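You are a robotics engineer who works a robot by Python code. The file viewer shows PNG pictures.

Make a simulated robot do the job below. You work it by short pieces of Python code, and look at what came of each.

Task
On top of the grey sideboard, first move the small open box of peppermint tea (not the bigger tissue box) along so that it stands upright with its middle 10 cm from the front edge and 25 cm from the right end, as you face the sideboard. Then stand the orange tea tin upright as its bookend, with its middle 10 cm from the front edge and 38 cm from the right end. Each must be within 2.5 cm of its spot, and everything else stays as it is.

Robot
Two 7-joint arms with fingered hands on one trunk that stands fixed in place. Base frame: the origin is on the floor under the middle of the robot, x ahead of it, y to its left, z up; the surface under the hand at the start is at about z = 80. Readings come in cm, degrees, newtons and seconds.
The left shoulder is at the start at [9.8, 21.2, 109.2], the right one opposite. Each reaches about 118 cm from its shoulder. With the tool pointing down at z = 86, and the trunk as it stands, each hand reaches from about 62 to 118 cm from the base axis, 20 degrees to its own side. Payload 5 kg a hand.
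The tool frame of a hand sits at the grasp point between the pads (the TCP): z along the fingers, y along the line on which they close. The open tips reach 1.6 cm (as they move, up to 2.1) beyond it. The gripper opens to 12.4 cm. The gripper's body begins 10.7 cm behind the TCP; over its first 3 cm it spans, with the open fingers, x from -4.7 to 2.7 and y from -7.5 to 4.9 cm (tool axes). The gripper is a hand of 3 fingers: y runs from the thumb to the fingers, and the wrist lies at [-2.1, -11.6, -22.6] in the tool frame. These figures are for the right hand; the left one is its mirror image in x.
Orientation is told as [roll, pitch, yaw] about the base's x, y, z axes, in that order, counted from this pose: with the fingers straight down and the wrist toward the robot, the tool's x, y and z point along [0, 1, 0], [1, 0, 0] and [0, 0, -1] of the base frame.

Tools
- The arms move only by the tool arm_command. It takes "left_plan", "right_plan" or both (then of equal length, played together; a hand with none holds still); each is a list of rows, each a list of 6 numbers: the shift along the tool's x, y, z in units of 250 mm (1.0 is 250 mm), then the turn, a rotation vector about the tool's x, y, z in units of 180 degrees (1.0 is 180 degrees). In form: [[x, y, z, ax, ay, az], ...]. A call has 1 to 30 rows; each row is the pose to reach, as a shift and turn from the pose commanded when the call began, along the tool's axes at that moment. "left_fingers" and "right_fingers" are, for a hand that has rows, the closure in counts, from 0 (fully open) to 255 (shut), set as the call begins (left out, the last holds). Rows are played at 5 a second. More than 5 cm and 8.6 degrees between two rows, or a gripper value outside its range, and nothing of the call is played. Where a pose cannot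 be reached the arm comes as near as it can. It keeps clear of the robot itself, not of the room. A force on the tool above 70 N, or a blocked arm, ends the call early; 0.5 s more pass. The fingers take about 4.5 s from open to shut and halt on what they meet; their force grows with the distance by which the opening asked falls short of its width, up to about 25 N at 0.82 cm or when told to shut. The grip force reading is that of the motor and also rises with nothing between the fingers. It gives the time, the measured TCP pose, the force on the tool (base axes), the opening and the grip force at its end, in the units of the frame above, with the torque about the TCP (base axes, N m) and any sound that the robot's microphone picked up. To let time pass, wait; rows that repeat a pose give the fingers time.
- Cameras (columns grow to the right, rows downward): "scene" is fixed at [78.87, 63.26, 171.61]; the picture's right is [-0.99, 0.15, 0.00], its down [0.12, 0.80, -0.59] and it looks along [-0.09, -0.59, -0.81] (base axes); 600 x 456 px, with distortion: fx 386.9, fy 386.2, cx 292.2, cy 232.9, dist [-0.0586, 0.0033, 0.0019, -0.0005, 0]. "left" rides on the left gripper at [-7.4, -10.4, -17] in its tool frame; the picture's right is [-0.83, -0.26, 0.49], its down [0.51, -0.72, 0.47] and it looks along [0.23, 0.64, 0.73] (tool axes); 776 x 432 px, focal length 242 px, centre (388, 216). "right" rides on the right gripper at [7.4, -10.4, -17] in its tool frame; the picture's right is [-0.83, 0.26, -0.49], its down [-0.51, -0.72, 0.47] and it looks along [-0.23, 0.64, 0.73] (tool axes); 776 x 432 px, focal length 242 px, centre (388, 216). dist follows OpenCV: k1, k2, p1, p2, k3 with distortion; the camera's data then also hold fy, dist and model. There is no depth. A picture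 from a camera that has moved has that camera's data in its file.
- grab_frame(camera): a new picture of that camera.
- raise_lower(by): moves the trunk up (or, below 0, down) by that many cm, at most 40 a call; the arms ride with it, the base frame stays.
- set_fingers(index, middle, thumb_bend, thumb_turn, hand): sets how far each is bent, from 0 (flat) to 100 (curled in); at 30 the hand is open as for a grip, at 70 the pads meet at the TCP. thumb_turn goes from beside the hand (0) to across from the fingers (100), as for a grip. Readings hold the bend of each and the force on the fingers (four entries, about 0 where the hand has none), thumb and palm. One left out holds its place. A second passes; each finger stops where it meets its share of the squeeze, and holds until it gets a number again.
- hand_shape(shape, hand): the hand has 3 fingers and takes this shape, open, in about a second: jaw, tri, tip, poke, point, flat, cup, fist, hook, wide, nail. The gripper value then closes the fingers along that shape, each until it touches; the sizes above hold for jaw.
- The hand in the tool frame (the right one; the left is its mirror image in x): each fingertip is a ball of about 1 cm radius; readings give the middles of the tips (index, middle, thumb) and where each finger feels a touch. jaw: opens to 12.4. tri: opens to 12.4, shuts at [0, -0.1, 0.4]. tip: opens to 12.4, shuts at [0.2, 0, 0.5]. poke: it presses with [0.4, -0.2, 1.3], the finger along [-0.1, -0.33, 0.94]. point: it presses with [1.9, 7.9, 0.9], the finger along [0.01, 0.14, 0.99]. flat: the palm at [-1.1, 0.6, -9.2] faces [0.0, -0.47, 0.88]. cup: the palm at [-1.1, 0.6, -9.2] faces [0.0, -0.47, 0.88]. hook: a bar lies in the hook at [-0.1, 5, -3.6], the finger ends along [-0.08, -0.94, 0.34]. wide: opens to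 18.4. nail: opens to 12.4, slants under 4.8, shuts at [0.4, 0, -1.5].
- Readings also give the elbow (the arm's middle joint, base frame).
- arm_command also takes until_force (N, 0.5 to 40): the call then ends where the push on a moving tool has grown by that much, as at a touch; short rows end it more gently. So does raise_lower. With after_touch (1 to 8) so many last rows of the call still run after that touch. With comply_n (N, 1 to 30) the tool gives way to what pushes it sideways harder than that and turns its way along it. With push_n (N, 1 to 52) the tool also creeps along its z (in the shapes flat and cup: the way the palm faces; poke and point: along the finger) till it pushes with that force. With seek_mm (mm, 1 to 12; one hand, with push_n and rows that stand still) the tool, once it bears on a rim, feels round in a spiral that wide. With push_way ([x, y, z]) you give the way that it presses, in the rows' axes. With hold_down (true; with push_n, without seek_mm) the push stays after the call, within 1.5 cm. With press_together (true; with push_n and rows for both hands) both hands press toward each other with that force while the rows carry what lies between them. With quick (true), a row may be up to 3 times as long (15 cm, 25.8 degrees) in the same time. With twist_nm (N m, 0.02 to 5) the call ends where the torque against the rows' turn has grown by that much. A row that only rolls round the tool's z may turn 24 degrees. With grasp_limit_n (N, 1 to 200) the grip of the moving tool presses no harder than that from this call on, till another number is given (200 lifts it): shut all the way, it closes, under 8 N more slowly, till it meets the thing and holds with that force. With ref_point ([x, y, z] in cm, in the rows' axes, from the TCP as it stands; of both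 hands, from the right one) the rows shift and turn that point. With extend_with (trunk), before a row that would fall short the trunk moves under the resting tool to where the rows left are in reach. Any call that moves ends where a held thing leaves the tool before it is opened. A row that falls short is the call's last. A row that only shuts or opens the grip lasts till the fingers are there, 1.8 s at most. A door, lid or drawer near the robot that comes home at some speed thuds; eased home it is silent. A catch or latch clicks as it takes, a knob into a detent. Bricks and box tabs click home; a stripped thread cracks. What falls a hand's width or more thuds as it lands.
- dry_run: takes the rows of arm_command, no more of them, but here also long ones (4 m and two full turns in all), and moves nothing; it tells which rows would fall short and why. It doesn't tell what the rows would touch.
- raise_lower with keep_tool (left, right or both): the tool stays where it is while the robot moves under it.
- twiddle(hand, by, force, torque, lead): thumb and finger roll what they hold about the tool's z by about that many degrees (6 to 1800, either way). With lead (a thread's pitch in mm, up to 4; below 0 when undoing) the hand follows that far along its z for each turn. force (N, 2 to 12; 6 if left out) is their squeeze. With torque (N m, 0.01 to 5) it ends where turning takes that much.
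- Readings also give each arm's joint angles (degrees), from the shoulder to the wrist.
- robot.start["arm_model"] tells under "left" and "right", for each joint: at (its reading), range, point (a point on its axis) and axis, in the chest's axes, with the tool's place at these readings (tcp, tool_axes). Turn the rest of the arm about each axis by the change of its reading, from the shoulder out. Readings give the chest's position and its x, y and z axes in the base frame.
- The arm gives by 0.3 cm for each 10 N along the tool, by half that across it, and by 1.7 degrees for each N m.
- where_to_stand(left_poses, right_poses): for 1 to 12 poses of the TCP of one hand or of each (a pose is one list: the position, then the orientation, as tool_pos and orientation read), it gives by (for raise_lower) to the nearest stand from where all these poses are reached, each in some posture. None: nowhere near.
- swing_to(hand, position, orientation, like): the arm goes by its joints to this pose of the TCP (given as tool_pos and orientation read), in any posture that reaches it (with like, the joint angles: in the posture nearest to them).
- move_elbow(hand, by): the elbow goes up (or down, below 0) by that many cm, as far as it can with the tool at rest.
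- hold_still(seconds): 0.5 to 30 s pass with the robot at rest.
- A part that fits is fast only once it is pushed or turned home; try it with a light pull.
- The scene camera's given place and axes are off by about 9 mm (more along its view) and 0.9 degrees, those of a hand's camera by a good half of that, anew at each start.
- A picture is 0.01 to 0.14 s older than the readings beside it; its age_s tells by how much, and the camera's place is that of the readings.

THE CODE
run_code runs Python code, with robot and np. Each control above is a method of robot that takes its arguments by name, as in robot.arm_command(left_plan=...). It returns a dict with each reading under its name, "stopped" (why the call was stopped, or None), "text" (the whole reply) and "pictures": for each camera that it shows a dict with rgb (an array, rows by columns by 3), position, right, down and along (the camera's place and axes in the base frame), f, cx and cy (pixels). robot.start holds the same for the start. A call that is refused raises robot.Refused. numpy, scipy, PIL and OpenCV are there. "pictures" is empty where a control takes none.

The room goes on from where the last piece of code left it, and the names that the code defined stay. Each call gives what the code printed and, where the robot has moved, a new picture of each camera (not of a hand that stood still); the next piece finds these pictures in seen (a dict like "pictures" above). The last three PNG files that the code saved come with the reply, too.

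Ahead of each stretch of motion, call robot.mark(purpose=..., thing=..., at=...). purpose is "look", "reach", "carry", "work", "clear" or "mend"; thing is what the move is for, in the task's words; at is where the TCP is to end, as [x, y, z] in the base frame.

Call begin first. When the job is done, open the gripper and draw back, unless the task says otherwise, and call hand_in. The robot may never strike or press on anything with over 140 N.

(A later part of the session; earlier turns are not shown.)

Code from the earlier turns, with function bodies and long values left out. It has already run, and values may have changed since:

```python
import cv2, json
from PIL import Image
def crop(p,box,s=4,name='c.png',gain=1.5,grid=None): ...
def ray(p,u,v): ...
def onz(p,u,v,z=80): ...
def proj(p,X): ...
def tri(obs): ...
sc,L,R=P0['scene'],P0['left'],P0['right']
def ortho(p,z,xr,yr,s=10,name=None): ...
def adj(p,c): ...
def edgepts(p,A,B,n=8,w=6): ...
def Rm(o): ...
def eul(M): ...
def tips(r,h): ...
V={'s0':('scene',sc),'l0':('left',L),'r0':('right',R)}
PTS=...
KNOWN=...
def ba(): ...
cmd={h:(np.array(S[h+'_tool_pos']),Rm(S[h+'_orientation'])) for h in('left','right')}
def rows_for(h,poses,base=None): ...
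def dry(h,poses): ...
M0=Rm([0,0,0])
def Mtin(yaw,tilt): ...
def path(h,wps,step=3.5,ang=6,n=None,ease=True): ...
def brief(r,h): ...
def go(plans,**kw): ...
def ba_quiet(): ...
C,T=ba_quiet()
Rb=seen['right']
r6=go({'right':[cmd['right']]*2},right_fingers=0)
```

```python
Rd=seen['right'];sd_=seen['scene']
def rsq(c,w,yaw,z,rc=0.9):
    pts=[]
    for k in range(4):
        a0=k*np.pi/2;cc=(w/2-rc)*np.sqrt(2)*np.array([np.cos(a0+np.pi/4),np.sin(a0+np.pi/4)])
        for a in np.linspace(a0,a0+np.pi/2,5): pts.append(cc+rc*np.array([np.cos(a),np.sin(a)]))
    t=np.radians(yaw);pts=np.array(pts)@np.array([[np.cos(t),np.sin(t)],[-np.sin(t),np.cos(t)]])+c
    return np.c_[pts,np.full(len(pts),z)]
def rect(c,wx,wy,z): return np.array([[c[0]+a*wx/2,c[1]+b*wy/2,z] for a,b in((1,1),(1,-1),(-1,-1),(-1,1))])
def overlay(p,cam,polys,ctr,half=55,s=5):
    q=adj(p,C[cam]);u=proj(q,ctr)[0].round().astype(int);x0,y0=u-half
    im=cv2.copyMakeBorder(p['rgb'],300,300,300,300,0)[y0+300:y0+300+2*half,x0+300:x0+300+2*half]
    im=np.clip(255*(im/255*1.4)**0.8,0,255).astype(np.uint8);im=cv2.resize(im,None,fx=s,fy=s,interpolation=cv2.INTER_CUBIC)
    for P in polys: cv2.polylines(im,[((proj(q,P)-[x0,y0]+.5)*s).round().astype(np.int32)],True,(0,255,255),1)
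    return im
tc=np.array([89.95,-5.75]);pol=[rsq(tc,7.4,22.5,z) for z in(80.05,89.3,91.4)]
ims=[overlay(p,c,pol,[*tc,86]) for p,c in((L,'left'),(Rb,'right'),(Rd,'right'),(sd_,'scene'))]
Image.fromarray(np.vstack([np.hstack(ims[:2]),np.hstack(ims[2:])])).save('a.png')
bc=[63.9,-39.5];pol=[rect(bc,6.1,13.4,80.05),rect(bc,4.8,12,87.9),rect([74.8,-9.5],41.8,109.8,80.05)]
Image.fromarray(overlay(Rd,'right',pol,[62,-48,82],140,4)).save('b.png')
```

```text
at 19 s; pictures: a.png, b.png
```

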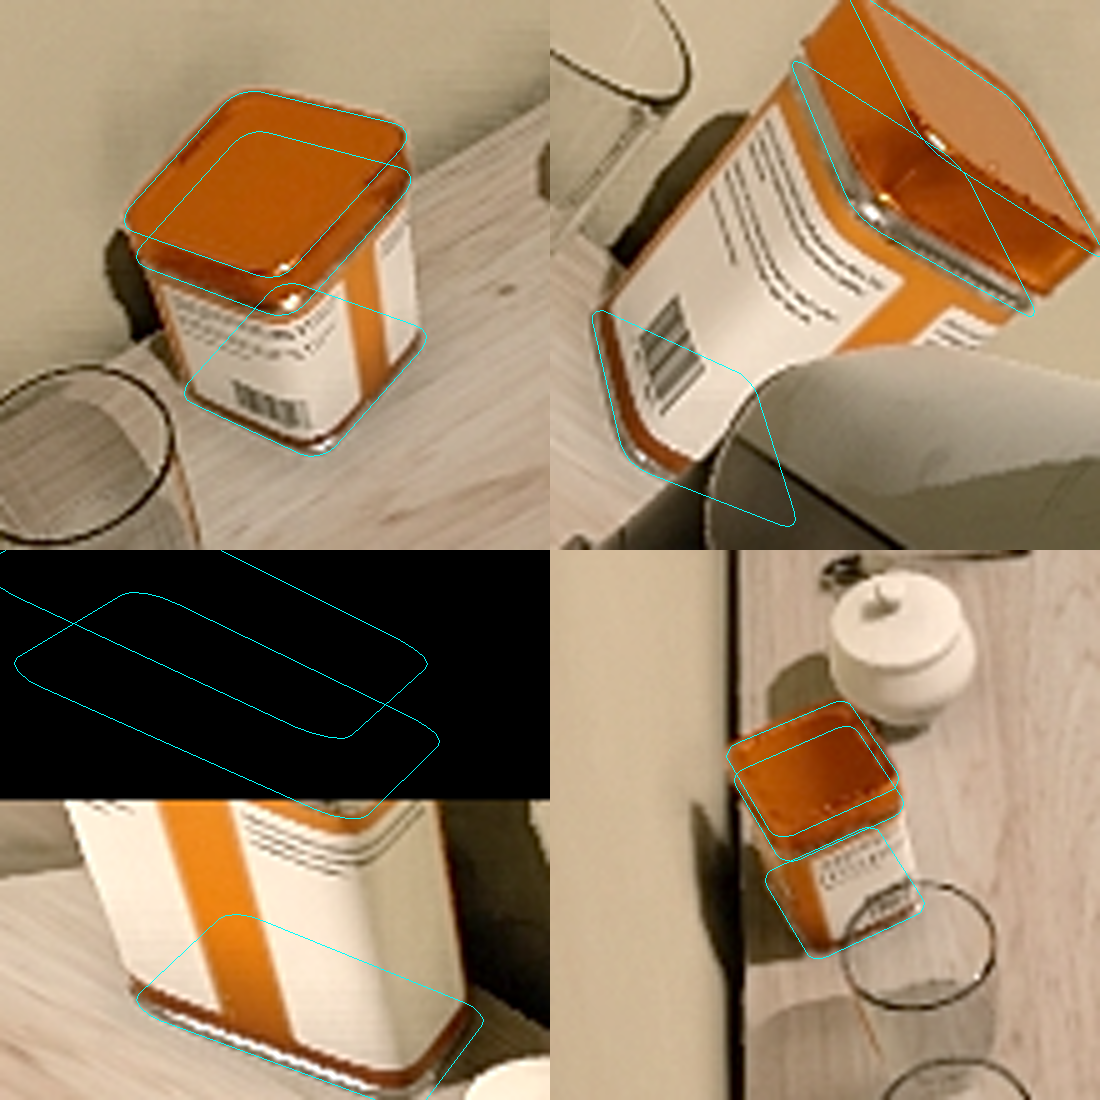

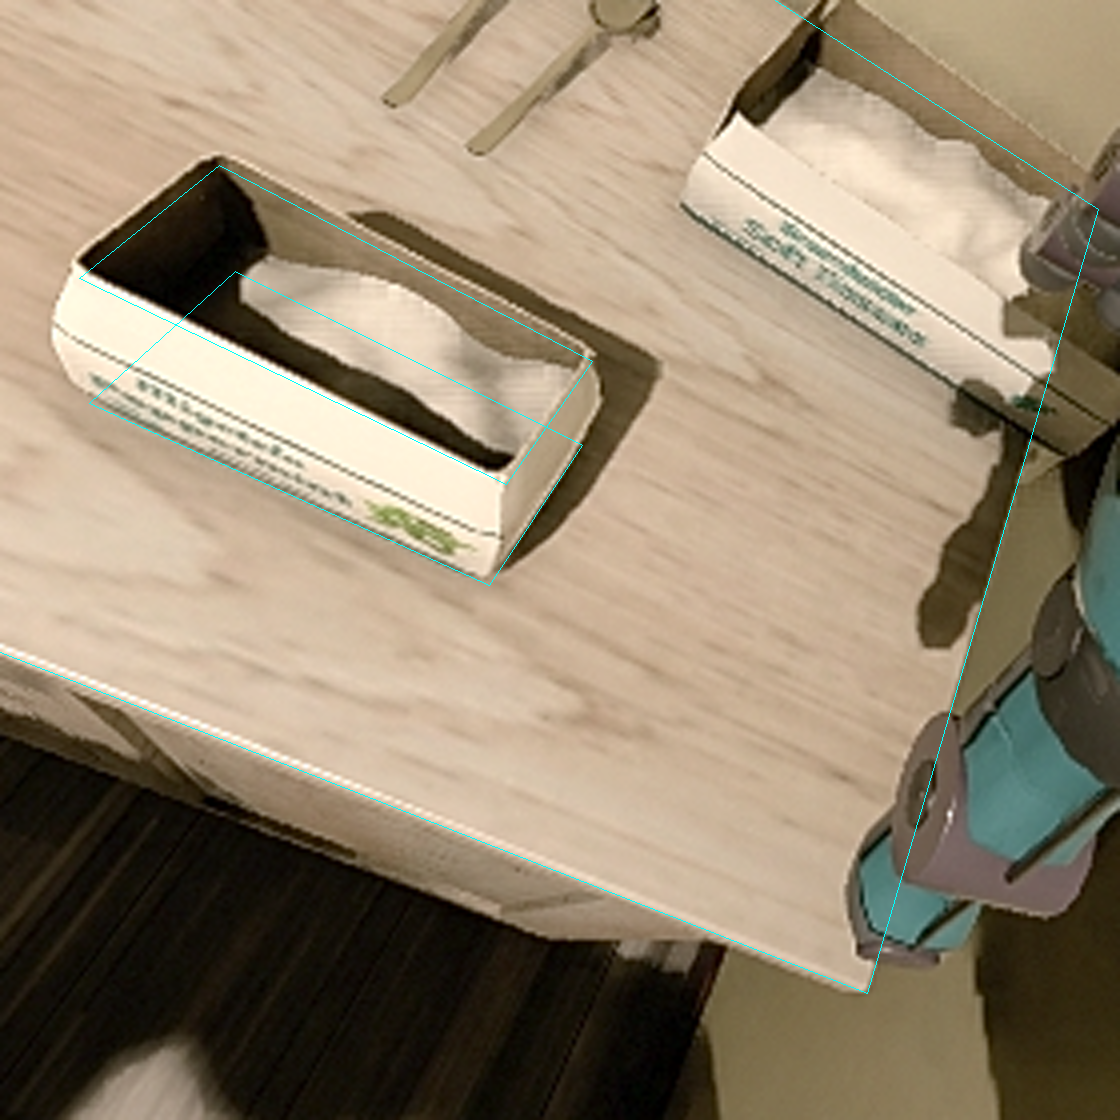

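```python
Mg=Mtin(-67.5,20);G=np.array([89.83,-5.9,87.9]);pre=G-7.5*Mg[:,2]
ps=path('left',[([81.5,-3.5,102.5],Mtin(-55,16)),(pre,Mg)])
print(len(ps),pre)
d=dry('left',ps+[(G,Mg)])
if 'every row is in reach' in d['text']:
    robot.mark(purpose='reach',thing='orange tea tin',at=list(map(float,G)))
    r8=go({'left':ps},left_fingers=55)
```

```text
17 [87.46 -6.88 94.95]
every row is in reach
left fingertips at the last pose, as now bent (base frame): [[91.8, -12.7, 87.3], [94.0, -11.8, 88.0], [87.1, 0.8, 87.8]]
t 22.8 stopped None
  left tool_pos [87.43, -6.9, 95.01]
  left orientation [20.1, 0.0, -67.7]
  left force [0.6, 0.7, 0.0]
  left torque [0.0, -0.02, 0.0]
  left grip_width 9.98
  left finger_force 0.0
  left finger forces [0.1, 0.0, 0.0, 0.0, 0.1, 0.1]
  left fingertips [[-0.8, 5.82, 0.47], [1.44, 5.92, 0.41], [0.03, -5.83, 0.39]]
  left joint angles [114.3, 22.3, -63.8, 88.4, 65.4, -71.4, -13.5]
  left elbow [54.43, 36.7, 101.78]
["left joints allow a turn about the tool's z of: [150.0, -100.0]", 'trunk travel left (down, up): [-28.1, 28.2]', 'chest position: [8.22, 0.0, 110.49]']
at 23 s; pictures: scene, left
```

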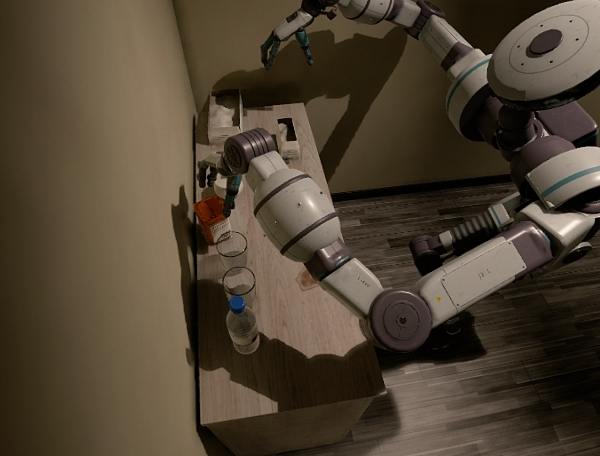

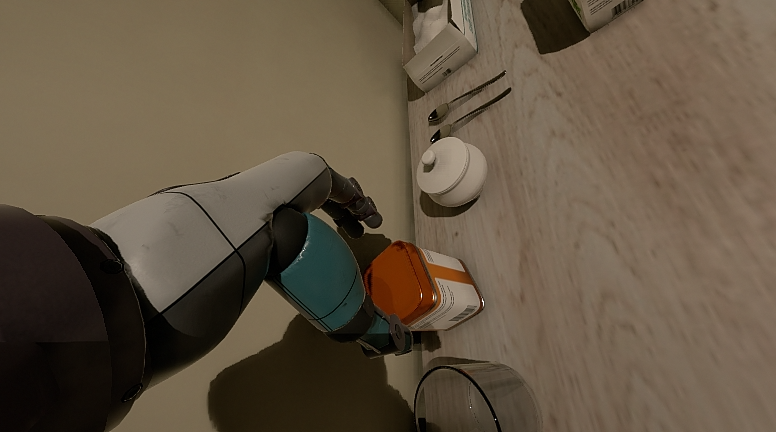

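```python
La=seen['left']
a=np.linspace(0,2*np.pi,40)
gl=np.c_[85.1+3.75*np.cos(a),5.0+3.75*np.sin(a),np.full(40,88.9)]
tc=np.array([89.9,-5.7]);pol=[rsq(tc,7.3,22.5,80.05),rsq(tc,7.5,22.5,91.4),gl]
im=overlay(La,'left',pol,[88,-3.5,88],125,4)
q=adj(La,C['left']);print(proj(q,tips(r8,'left')),proj(q,[[76.26,-35.85,80.26],[76.3,-32.17,80.26],[85.1,-20.71,89.1],[87.17,-3.1,82.55]]))
Image.fromarray(im).save('a.png')
th=G+Mg@np.array(r8['left_fingertips'][2]);print('thumb at grasp',th,'gap to glass',np.linalg.norm(th[:2]-[85.1,5])-3.75-1.1)
```

```text
[[374.11 219.57]
 [356.65 228.9 ]
 [398.85 336.17]] [[506.15  73.71]
 [511.4   91.15]
 [428.63 160.08]
 [462.67 316.97]]
thumb at grasp [87.75 -0.45 87.54] gap to glass 1.2110967510145652
at 23 s; pictures: a.png
```

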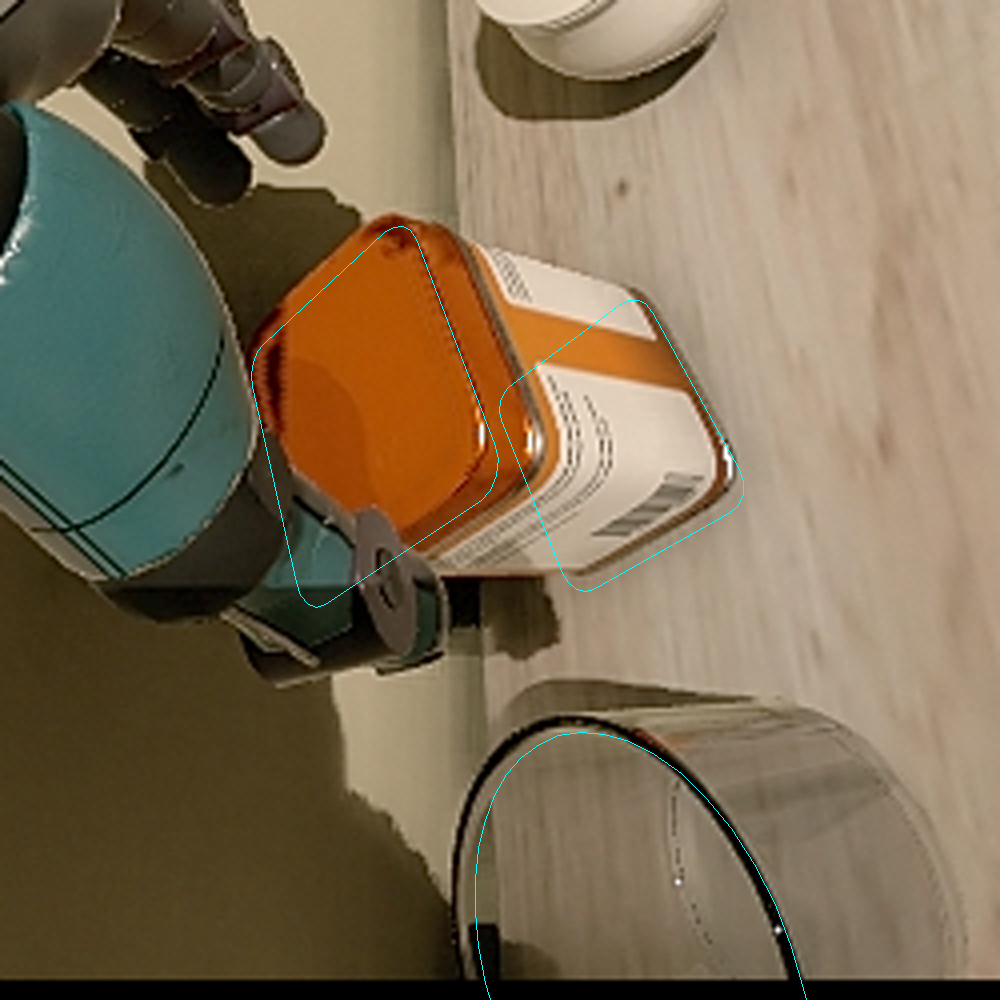

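```python
crop(La,(400,50,540,200),7,'a.png',grid=10,gain=1.4)
crop(La,(335,195,505,345),7,'b.png',grid=10,gain=1.8)
crop(seen['scene'],(185,150,265,250),10,'c.png',grid=10,gain=1.8)
```

```text
at 23 s; pictures: a.png, b.png, c.png
```

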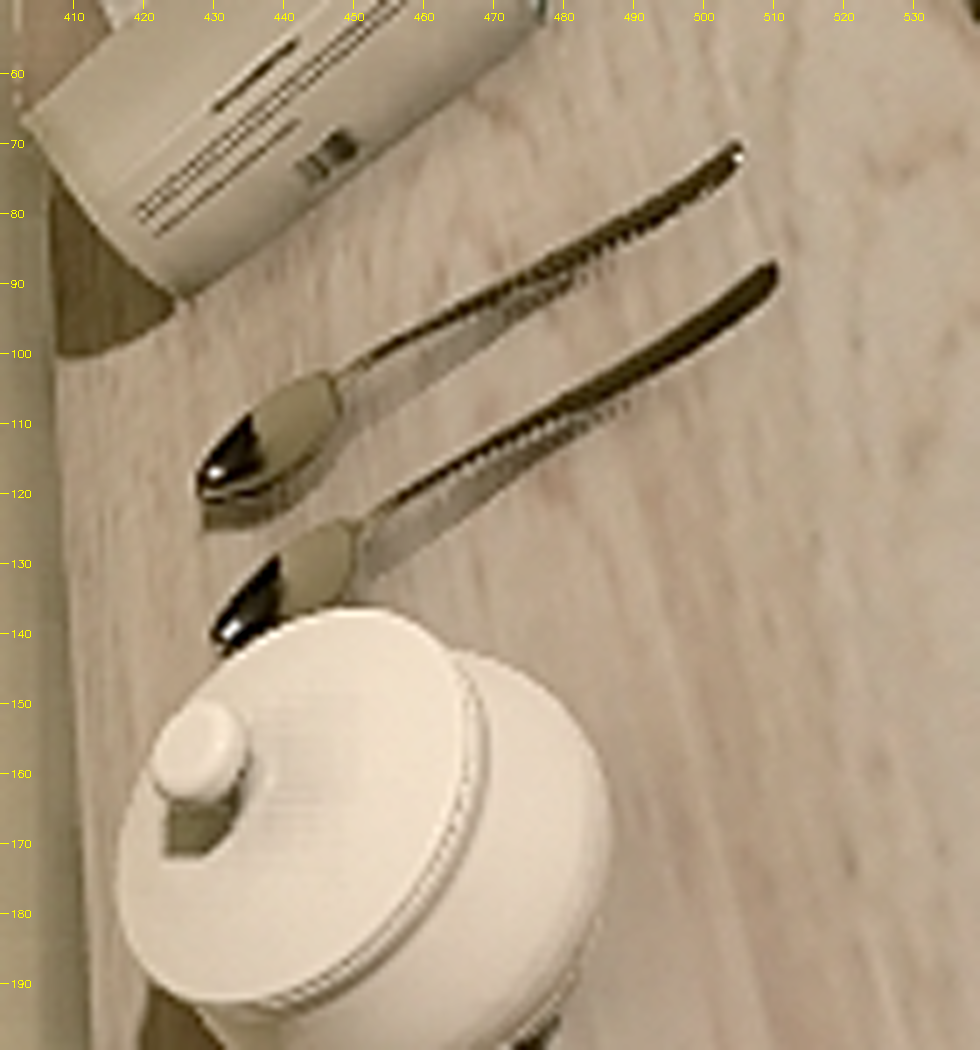

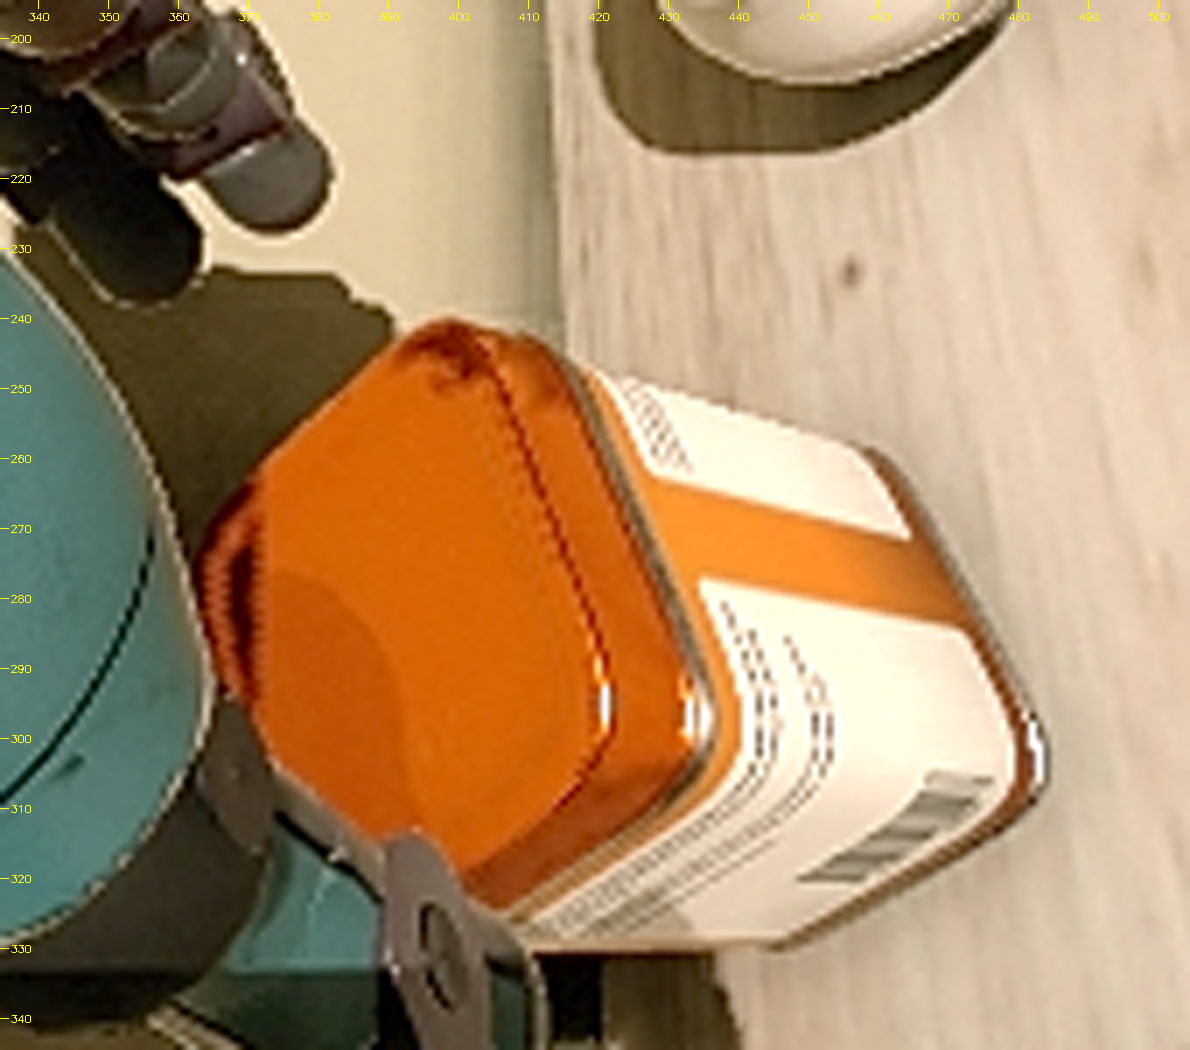

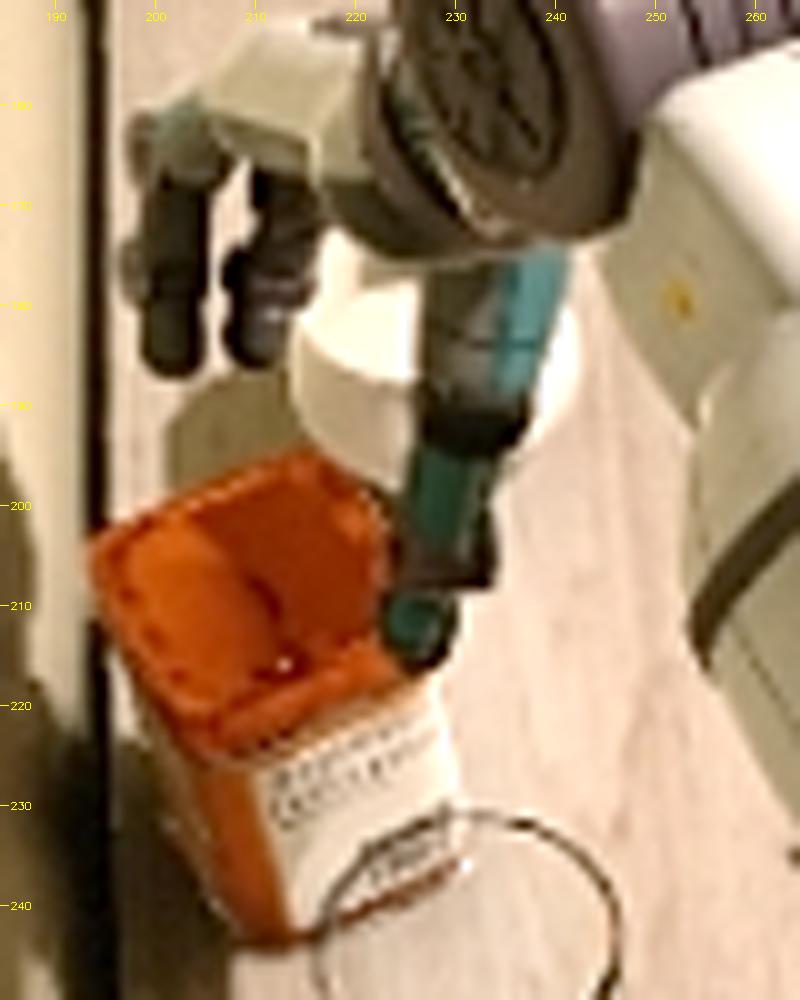

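```python
V['l1']=('left',La)
for n,u in {'sp1':(505.5,70.8),'sp2':(510.5,88),'knob':(428,156.6),'tinbar':(462.7,313),'tisbar':(446.5,72.3),'tismark':(436,60.5),'tisBL':(402.5,66.5)}.items(): PTS[n][0].append(('l1',*u))
tp=tips(r8,'left')
KNOWN+=[('l1',tp[0],373.3,219.7),('l1',tp[1],355.2,229.8),('s0',tp[0],210,183),('s0',tp[1],201.7,184),('s0',tp[2],226,213)]
C,T=ba()
def fitpts(p,cam,us,z): return np.array([onz(adj(p,C[cam]),*u,z)[:2] for u in us])
Pb=fitpts(La,'left',[(465,265),(473,280),(481,294),(477,313),(464,321),(450,329)],T[0]+0.1)
Pt=fitpts(La,'left',[(405.5,249),(412.5,267),(419,285),(415,308.5),(402,318),(388,246),(372,260.5)],91.4)
e1=np.array([np.cos(np.radians(22.5)),np.sin(np.radians(22.5))]);e2=np.array([-e1[1],e1[0]])
for P in(Pb,Pt): print(((P-tc)@np.stack([e1,e2],1)).T)
print(fitpts(La,'left',[(414,412),(422,378),(442,365),(470,378),(495,418)],88.9))
```

```text
st1 [69.55 12.82 80.14] [-0.04  0.37 -0.37  0.19  0.28  0.31]
st2 [68.23 16.48 80.14] [-0.47  0.42 -0.12  0.71  0.32  0.1 ]
sp1 [ 75.96 -36.16  80.33] [ 0.67 -0.15 -0.04 -0.19 -0.07  0.33 -0.14  0.3 ]
sp2 [ 76.01 -32.49  80.34] [ 0.53 -0.53 -0.09 -0.4  -0.14  0.46  0.06  0.49]
knob [ 84.88 -21.06  89.12] [ 0.2   0.04  0.64 -0.01  0.24 -0.33  0.06  0.62]
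bxBL [65.63  3.3  88.02] [ 0.74  0.43  0.25 -0.58 -0.16 -0.07]
bxFL [60.9   3.24 87.77] [-0.03  0.43  0.79 -0.15 -0.27 -0.41]
tisBL [ 89.5  -45.02  87.65] [-1.75  0.43  0.13 -0.03 -0.31 -0.07  0.34 -0.35]
tisFL [ 79.72 -44.36  87.9 ] [-0.93 -0.74 -0.48  0.31]
tisbar [ 84.63 -44.46  81.2 ] [-0.3   0.52 -0.02  0.07 -0.08 -0.36]
tismark [ 84.74 -44.67  84.21] [ 0.45 -0.37  0.17  0.18 -0.33  0.35]
tinbar [86.93 -3.42 82.52] [-0.19 -0.38  0.32  0.06 -0.01  0.43 -0.24  0.43]
shad [70.91  3.52 80.1 ] [ 0.13 -0.48 -0.23  0.02]
known [-0.95  0.51]
known [-0.57  1.07]
known [0.03 0.01]
known [-1.31  1.27]
known [-0.63 -0.15]
known [ 0.06 -0.92]
known [-0.33 -0.26]
known [ 0.23 -0.68]
known [-0.54 -1.78]
s0 F [ 0.34 -0.02 -0.09 -0.16 -0.23  0.07  0.39  0.35]
s0 R [-0.32  0.52 -0.27]
s0 L [-0.16 -0.14  0.14  0.16]
s0 B [ 0.83  0.41  0.36 -0.12]
l0 F [ 0.05 -0.06 -0.04 -0.15 -0.15 -0.27 -0.28 -0.3 ]
l0 B [-0.18 -0.17 -0.15 -0.14]
r0 B [-0.32 -0.24 -0.15 -0.06]
r0 R [-0.17 -0.38  2.85 -0.42]
r0 F [ 0.02 -0.09 -1.16  1.19  1.25 -0.07 -0.06 -1.09]
r0 R [-0.64]
s0 F [0.06 0.57]
[[-0.17  0.21  0.53 -0.16  0.65  0.22]
 [ 0.15 -0.39 -1.12  0.32  0.71 -0.42]
 [-0.21  0.11  0.46 -0.11  0.09  0.18]]
z,front,right,left,back,yaw [ 80.12  53.63 -64.66  45.05  95.39  -0.12] [0.16 0.12 0.18 0.21 0.14 0.12]
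[[-4.05 -4.01 -4.03 -2.4  -0.34  2.  ]
 [-2.33 -0.13  1.79  3.38  3.43  3.42]]
[[-3.92 -3.92 -3.86 -2.5  -0.65 -1.82  1.21]
 [-2.37 -0.18  1.74  3.34  3.38 -4.28 -4.34]]
[[89.3   4.98]
 [88.12  2.25]
 [85.72  1.02]
 [83.11  1.69]
 [81.51  3.91]]
at 23 s; pictures: none, as the robot has not moved
```

```python
G=np.array([89.7,-6.28,87.9])
robot.mark(purpose='reach',thing='orange tea tin',at=list(map(float,G)))
r9=go({'left':path('left',[(G-4.5*Mg[:,2],Mg),(G,Mg)],step=1.5,ease=False)},until_force=5)
if not r9['stopped']:
    r10=go({'left':[cmd['left']]},left_fingers=255,grasp_limit_n=15)
```

```text
t 26.2 stopped None
  left tool_pos [89.66, -6.33, 87.89]
  left orientation [20.1, -0.1, -67.7]
  left force [-0.8, 0.2, -0.5]
  left torque [-0.04, -0.01, 0.0]
  left grip_width 9.98
  left finger_force 0.0
  left finger forces [0.0, 0.0, 0.0, 0.1, 0.1, 0.0]
  left fingertips [[-0.8, 5.82, 0.47], [1.44, 5.92, 0.41], [0.03, -5.83, 0.39]]
  left joint angles [109.6, 22.1, -64.8, 85.2, 62.7, -66.6, -16.6]
  left elbow [53.91, 36.19, 98.07]
["left joints allow a turn about the tool's z of: [150.0, -140.0]", 'trunk travel left (down, up): [-28.1, 28.2]', 'chest position: [8.22, 0.0, 110.48]']
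t 28.5 stopped None
  left tool_pos [89.67, -6.34, 87.91]
  left orientation [20.2, -0.2, -67.7]
  left force [0.7, 0.1, -0.1]
  left torque [-0.09, -0.08, 0.01]
  left grip_width 6.85
  left finger_force 15.2
  left finger forces [9.2, 5.4, 0.0, 0.1, 14.9, 0.0]
  left fingertips [[-0.81, 4.15, 0.46], [1.51, 4.32, 0.56], [-0.08, -4.71, 0.41]]
  left joint angles [109.5, 22.2, -64.8, 85.3, 62.6, -66.5, -16.6]
  left elbow [53.91, 36.19, 98.07]
['left_touch: [[-0.82, 3.52, 0.38], [1.51, 3.53, 0.42], [-0.06, -3.85, 0.44]]', "left joints allow a turn about the tool's z of: [150.0, -140.0]", 'trunk travel left (down, up): [-28.1, 28.2]', 'chest position: [8.22, 0.0, 110.48]']
at 29 s; pictures: scene, left
```

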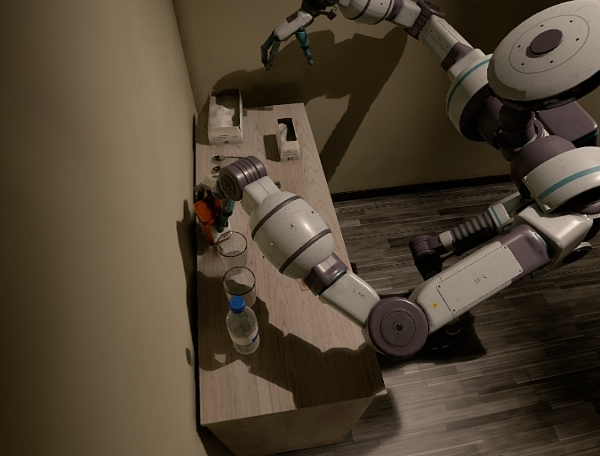

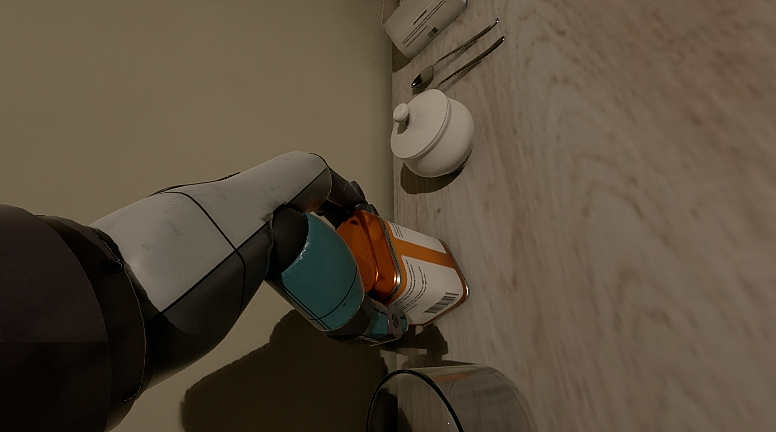

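```python
Lb=seen['left']
Mp=Mtin(-90,20)
ps=path('left',[([89.3,-6.35,90.8],Mg),([85,-6.9,93.2],Mtin(-69,20)),([76,-10.5,93.4],Mtin(-76,20)),([66,-22.3,92.5],Mtin(-88,20)),([63.7,-26.0,90.6],Mp),([63.55,-26.4,88.9],Mp)],step=2.4)
print(len(ps));d=dry('left',ps)
if 'every row is in reach' in d['text']:
    robot.mark(purpose='carry',thing='orange tea tin',at=[63.55,-26.45,87.9])
    r11=go({'left':ps})
```

```text
22
every row is in reach
left fingertips at the last pose, as now bent (base frame): [[62.9, -30.6, 88.2], [65.0, -30.7, 89.0], [63.5, -21.7, 88.5]]
t 33.3 stopped None
  left tool_pos [63.56, -26.47, 88.75]
  left orientation [19.8, 0.1, -90.1]
  left force [0.3, -0.5, -3.9]
  left torque [0.02, -0.03, 0.03]
  left grip_width 6.78
  left finger_force 15.6
  left finger forces [9.3, 5.3, 0.1, 0.0, 14.6, 0.1]
  left fingertips [[-0.81, 4.15, 0.46], [1.48, 4.21, 0.5], [-0.08, -4.71, 0.41]]
  left joint angles [108.9, 11.1, -70.7, 107.9, 60.4, -72.4, -5.3]
  left elbow [55.48, 26.94, 96.53]
['left_touch: [[-0.78, 3.53, 0.54], [1.54, 3.51, 0.45], [0.0, -3.8, 0.44]]', "left joints allow a turn about the tool's z of: [180.0, -90.0]", 'trunk travel left (down, up): [-28.1, 28.2]', 'chest position: [8.25, -0.02, 110.44]']
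at 33 s; pictures: scene, left
```

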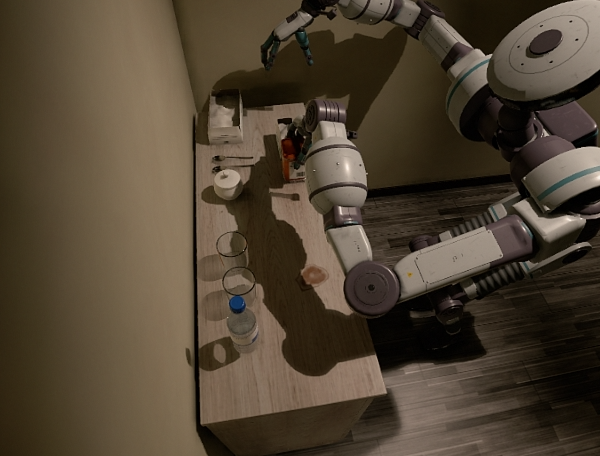

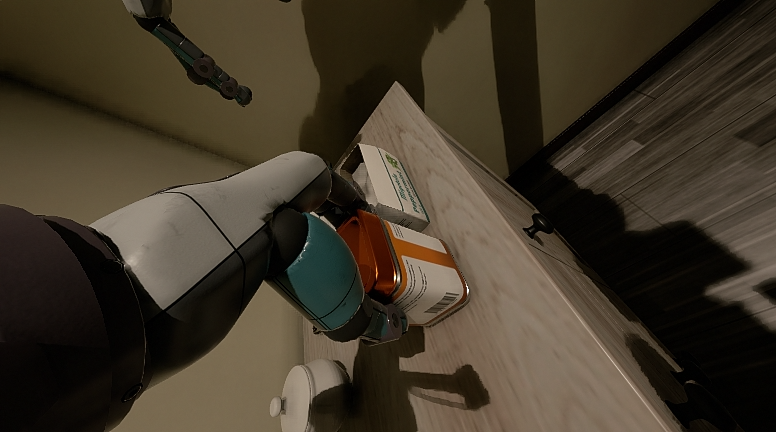

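```python
Lc=seen['left'];q=adj(Lc,C['left'])
print('corner',onz(q,397,81.5,80.1),'front',onz(q,505,181,80.1),onz(q,560,290,80.1),onz(q,660,410,80.1))
pol=[rsq(np.array([63.7,-26.35]),7.2,0,80.95),rect([63.8,-39.65],6.1,13.4,80.1),rect([63.8,-39.65],4.8,12,87.9),rect([74.5,-9.8],41.75,109.7,80.1)]
Image.fromarray(overlay(Lc,'left',pol,[61,-34,82],140,4)).save('a.png')
Re=robot.grab_frame(camera='right')['pictures']['right']
Image.fromarray(overlay(Re,'right',pol,[63,-34,84],130,4)).save('b.png')
```

```text
corner [ 53.67 -63.99  80.1 ] front [ 51.52 -30.79  80.1 ] [ 53.87 -19.97  80.1 ] [ 53.64 -12.4   80.1 ]
at 33 s; pictures: a.png, b.png
```

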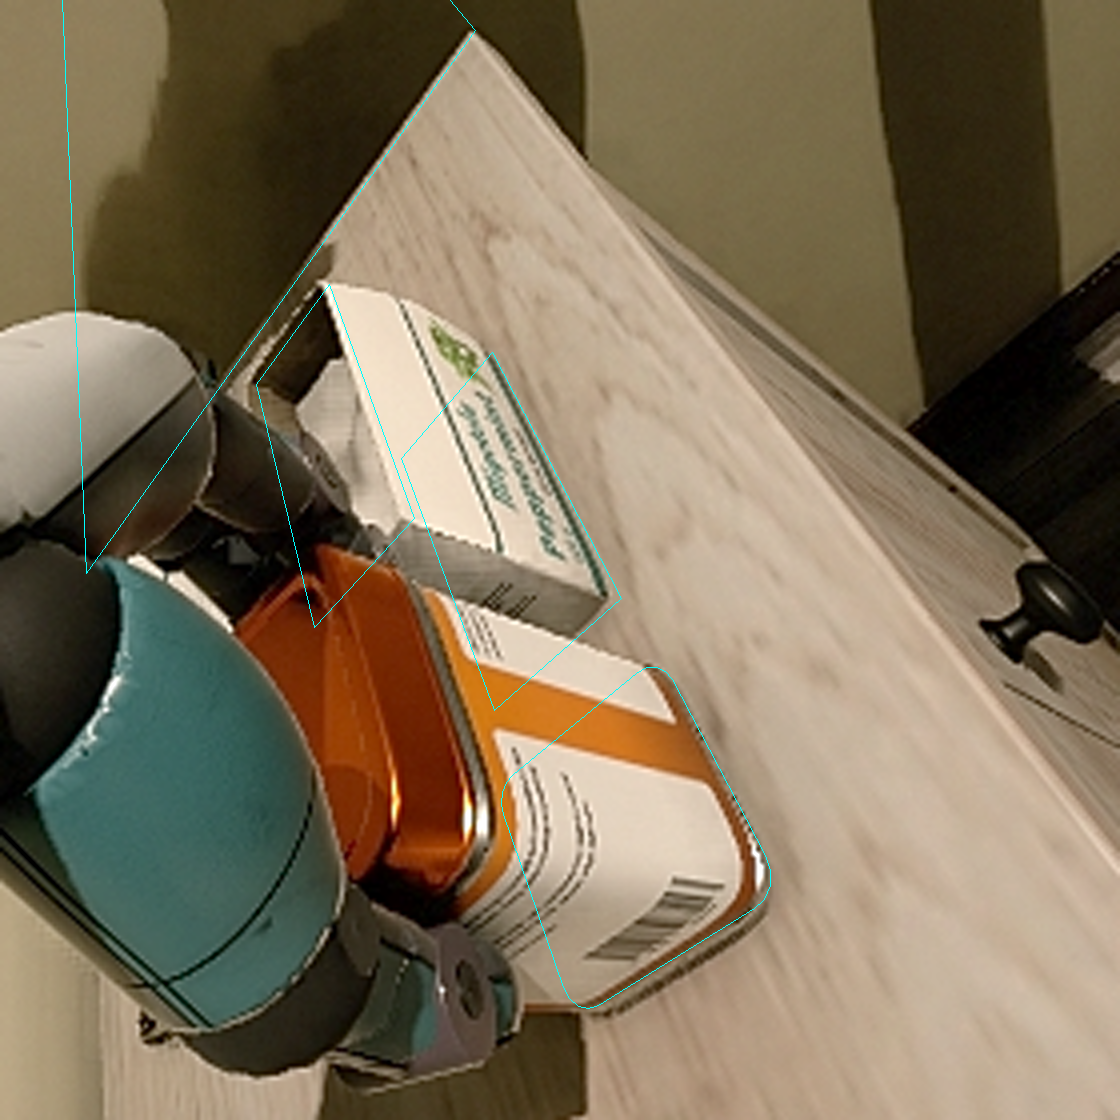

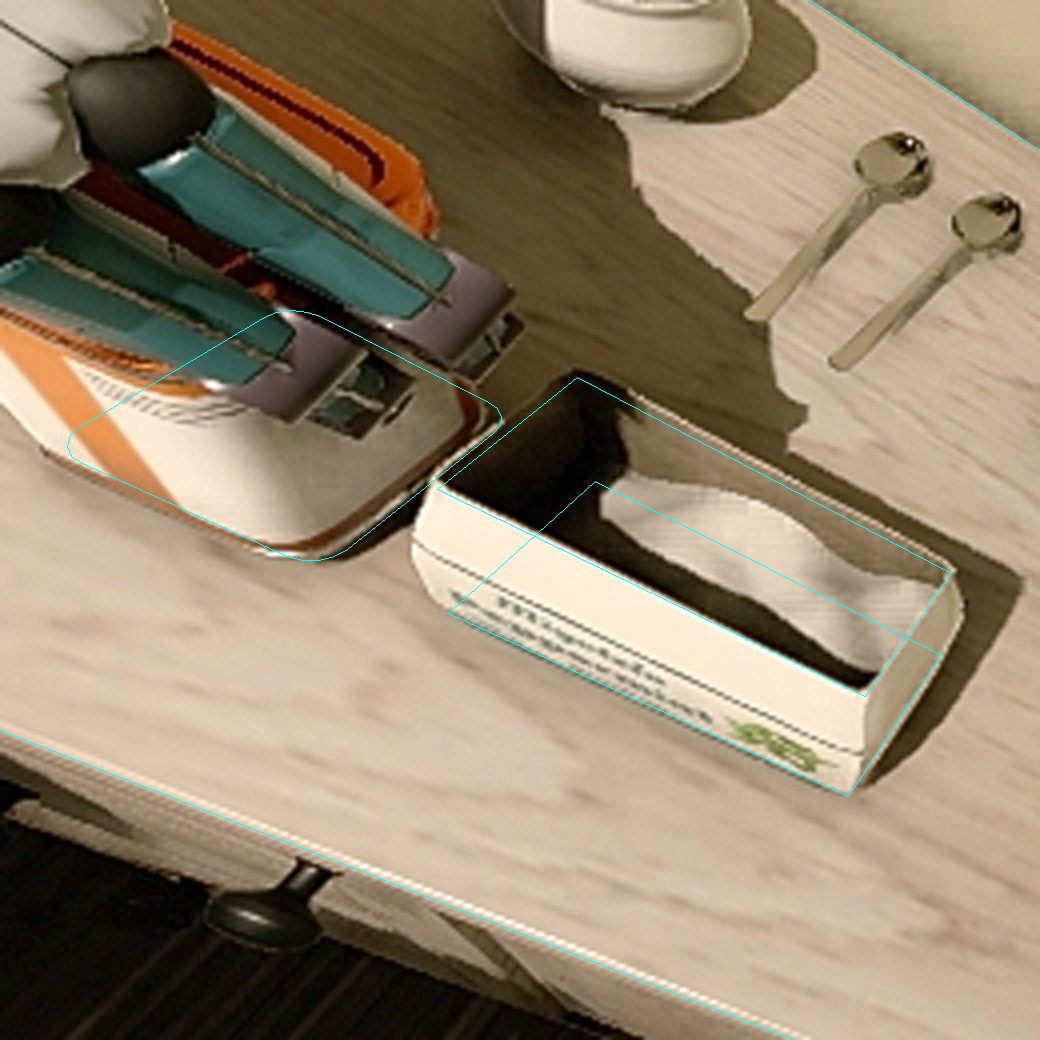

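```python
r12=go({'left':[([63.55,-26.47,88.5],Mp),([63.55,-26.52,88.15],Mp),([63.55,-26.55,87.9],Mp),([63.55,-26.55,87.75],Mp)]},until_force=7)
```

```text
t 34.5 stopped None
  left tool_pos [63.42, -26.55, 87.92]
  left orientation [20.1, -0.1, -89.9]
  left force [1.1, 1.8, 0.5]
  left torque [-0.12, 0.0, 0.04]
  left grip_width 6.77
  left finger_force 15.5
  left finger forces [9.3, 5.3, 0.0, 0.1, 15.3, 0.0]
  left fingertips [[-0.81, 4.15, 0.46], [1.48, 4.21, 0.5], [0.03, -4.66, 0.33]]
  left joint angles [108.2, 11.2, -71.1, 107.9, 59.5, -71.8, -5.3]
  left elbow [55.35, 27.28, 95.9]
['left_touch: [[-0.82, 3.46, 0.53], [1.49, 3.47, 0.52], [0.03, -3.92, 0.41]]', "left joints allow a turn about the tool's z of: [180.0, -90.0]", 'trunk travel left (down, up): [-28.1, 28.2]', 'chest position: [8.23, 0.01, 110.44]']
at 34 s; pictures: scene, left
```

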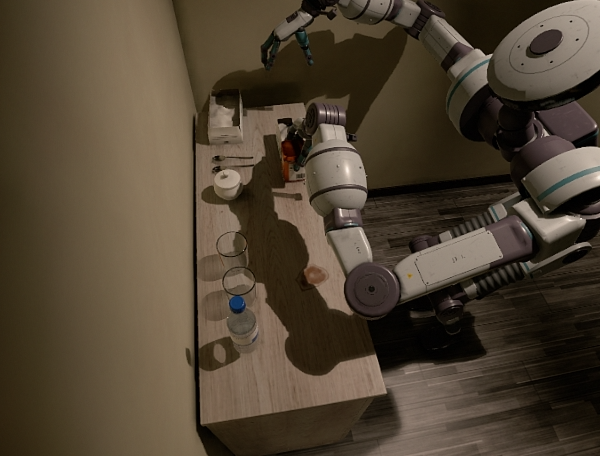

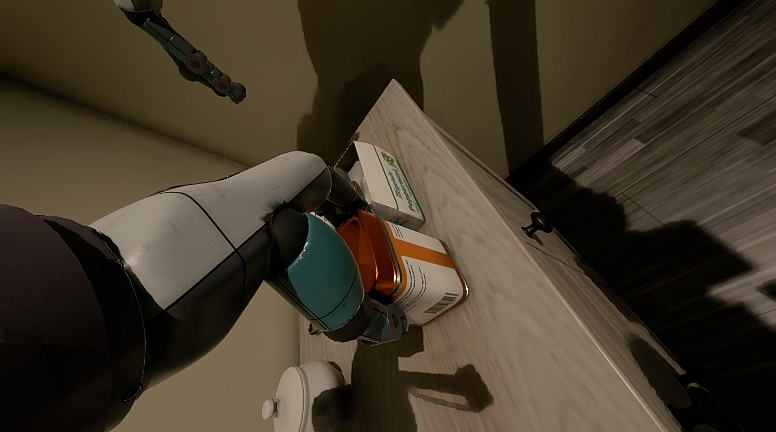

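```python
robot.mark(purpose='clear',thing='orange tea tin',at=[62,-12,105])
r13=go({'left':[([63.55,-26.5,87.85],Mp)]*4},left_fingers=78)
```

```text
t 35.7 stopped None
  left tool_pos [63.41, -26.53, 87.89]
  left orientation [20.0, 0.1, -90.2]
  left force [0.1, 0.4, -0.2]
  left torque [-0.03, 0.02, 0.01]
  left grip_width 8.81
  left finger_force 0.0
  left finger forces [0.1, 0.1, 0.0, 0.1, 0.0, 0.0]
  left fingertips [[-0.78, 5.19, 0.46], [1.6, 5.17, 0.51], [0.01, -5.54, 0.42]]
  left joint angles [108.2, 11.1, -71.1, 107.8, 59.7, -71.9, -5.4]
  left elbow [55.35, 27.28, 95.9]
["left joints allow a turn about the tool's z of: [180.0, -90.0]", 'trunk travel left (down, up): [-28.1, 28.2]', 'chest position: [8.22, 0.0, 110.44]']
at 36 s; pictures: scene, left
```

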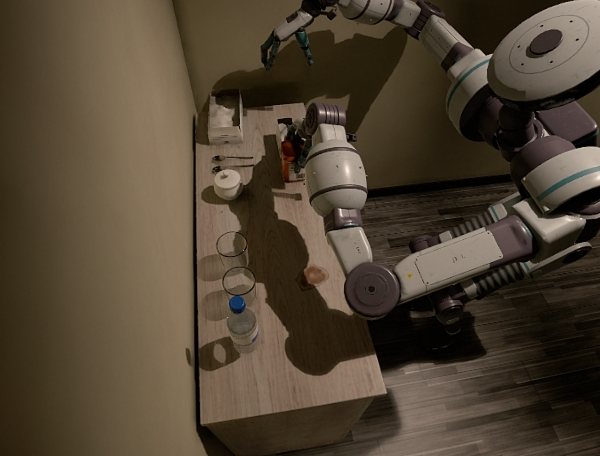

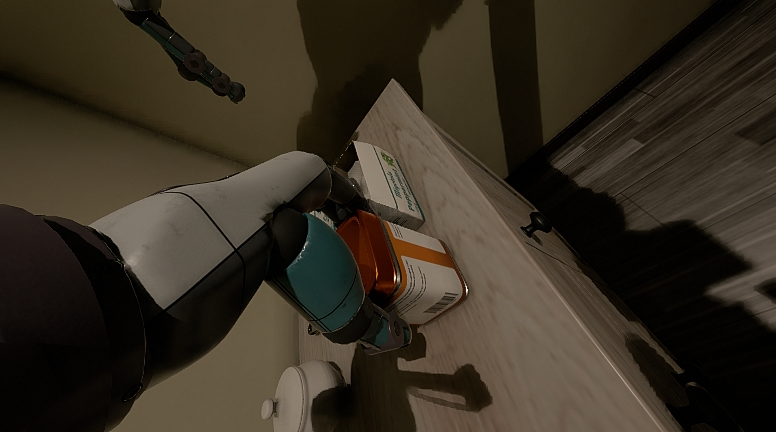

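```python
up=np.array([63.55,-26.5,87.85])-7.5*Mp[:,2]
d=dry('left',[(up,Mp),([60,-22,101],Mp),([61,-12,105],Mp)])
r14=go({'left':path('left',[(up,Mp)],step=2.4,ease=False)})
if not r14['stopped'] and 'every row is in reach' in d['text']:
    r15=go({'left':path('left',[([60,-22,101],Mp),([61,-12,105],Mp)],step=3)},left_fingers=0)
```

```text
every row is in reach
left fingertips at the last pose, as now bent (base frame): [[60.3, -17.2, 104.3], [62.6, -17.2, 105.1], [61.0, -6.5, 104.6]]
t 37.1 stopped None
  left tool_pos [60.84, -26.5, 94.85]
  left orientation [20.0, 0.1, -90.2]
  left force [0.4, 0.7, -0.4]
  left torque [-0.01, 0.02, -0.01]
  left grip_width 8.79
  left finger_force 0.1
  left finger forces [0.0, 0.0, 0.1, 0.0, 0.0, 0.0]
  left fingertips [[-0.77, 5.32, 0.52], [1.61, 5.28, 0.47], [-0.02, -5.45, 0.39]]
  left joint angles [113.2, 9.7, -67.9, 110.3, 63.9, -76.8, -1.6]
  left elbow [56.44, 26.06, 99.97]
["left joints allow a turn about the tool's z of: [180.0, -80.0]", 'trunk travel left (down, up): [-28.1, 28.2]', 'chest position: [8.07, 0.01, 110.39]']
t 39.3 stopped None
  left tool_pos [60.78, -12.06, 104.98]
  left orientation [20.0, 0.0, -90.2]
  left force [-0.3, 0.9, -0.2]
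  left torque [-0.04, -0.01, 0.04]
  left grip_width 11.85
  left finger_force 0.0
  left finger forces [0.0, 0.0, 0.0, 0.0, 0.0, 0.1]
  left fingertips [[-0.77, 6.99, 0.45], [1.6, 7.02, 0.44], [0.0, -7.19, 0.2]]
  left joint angles [117.0, 23.7, -56.1, 118.5, 78.9, -83.0, -6.5]
  left elbow [54.57, 37.75, 104.27]
["left joints allow a turn about the tool's z of: [180.0, -160.0]", 'trunk travel left (down, up): [-28.1, 28.2]', 'chest position: [8.09, 0.05, 110.36]']
at 39 s; pictures: scene, left
```

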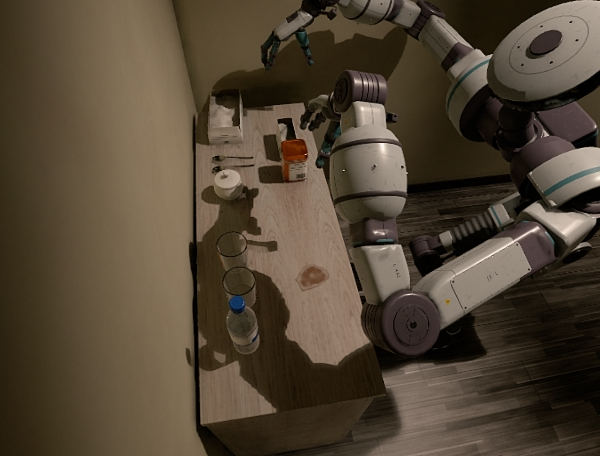

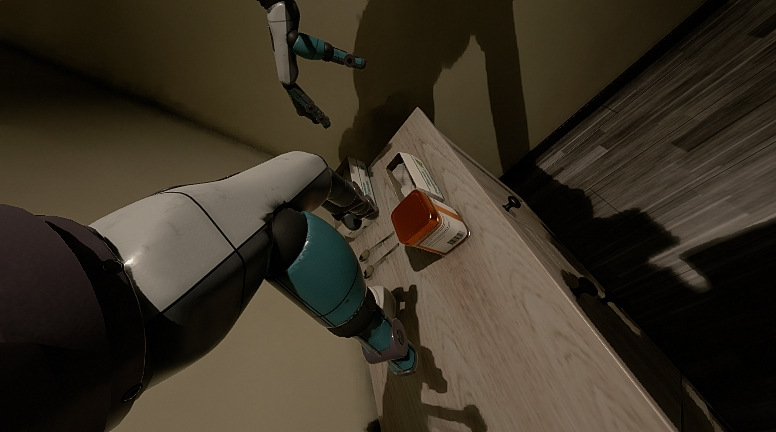

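```python
sf=seen['scene'];Lf=seen['left'];Rf=robot.grab_frame(camera='right')['pictures']['right']
z,fx,ry=T[:3];tb=[fx+10,ry+25];tt=np.array([fx+10,ry+38])
pol=[rsq(tt,7.2,0,z),rsq(tt,7.5,0,91.4),rect(tb,6.1,13.4,z),rect(tb,4.8,12,87.9),np.array([[fx,-20,z],[fx,ry,z],[fx+20,ry,z],[fx,ry,z]])]
Image.fromarray(overlay(Rf,'right',pol,[62,-42,82],175,3)).save('a.png')
Image.fromarray(np.hstack([overlay(sf,'scene',pol,[63,-38,84],60,6),overlay(Lf,'left',pol,[62,-36,84],90,4)])).save('b.png')
crop(np.hstack([sc['rgb'][80:370,180:340],sf['rgb'][80:370,180:340]]),(0,0,320,290),3,'c.png')
```

```text
at 39 s; pictures: a.png, b.png, c.png
```

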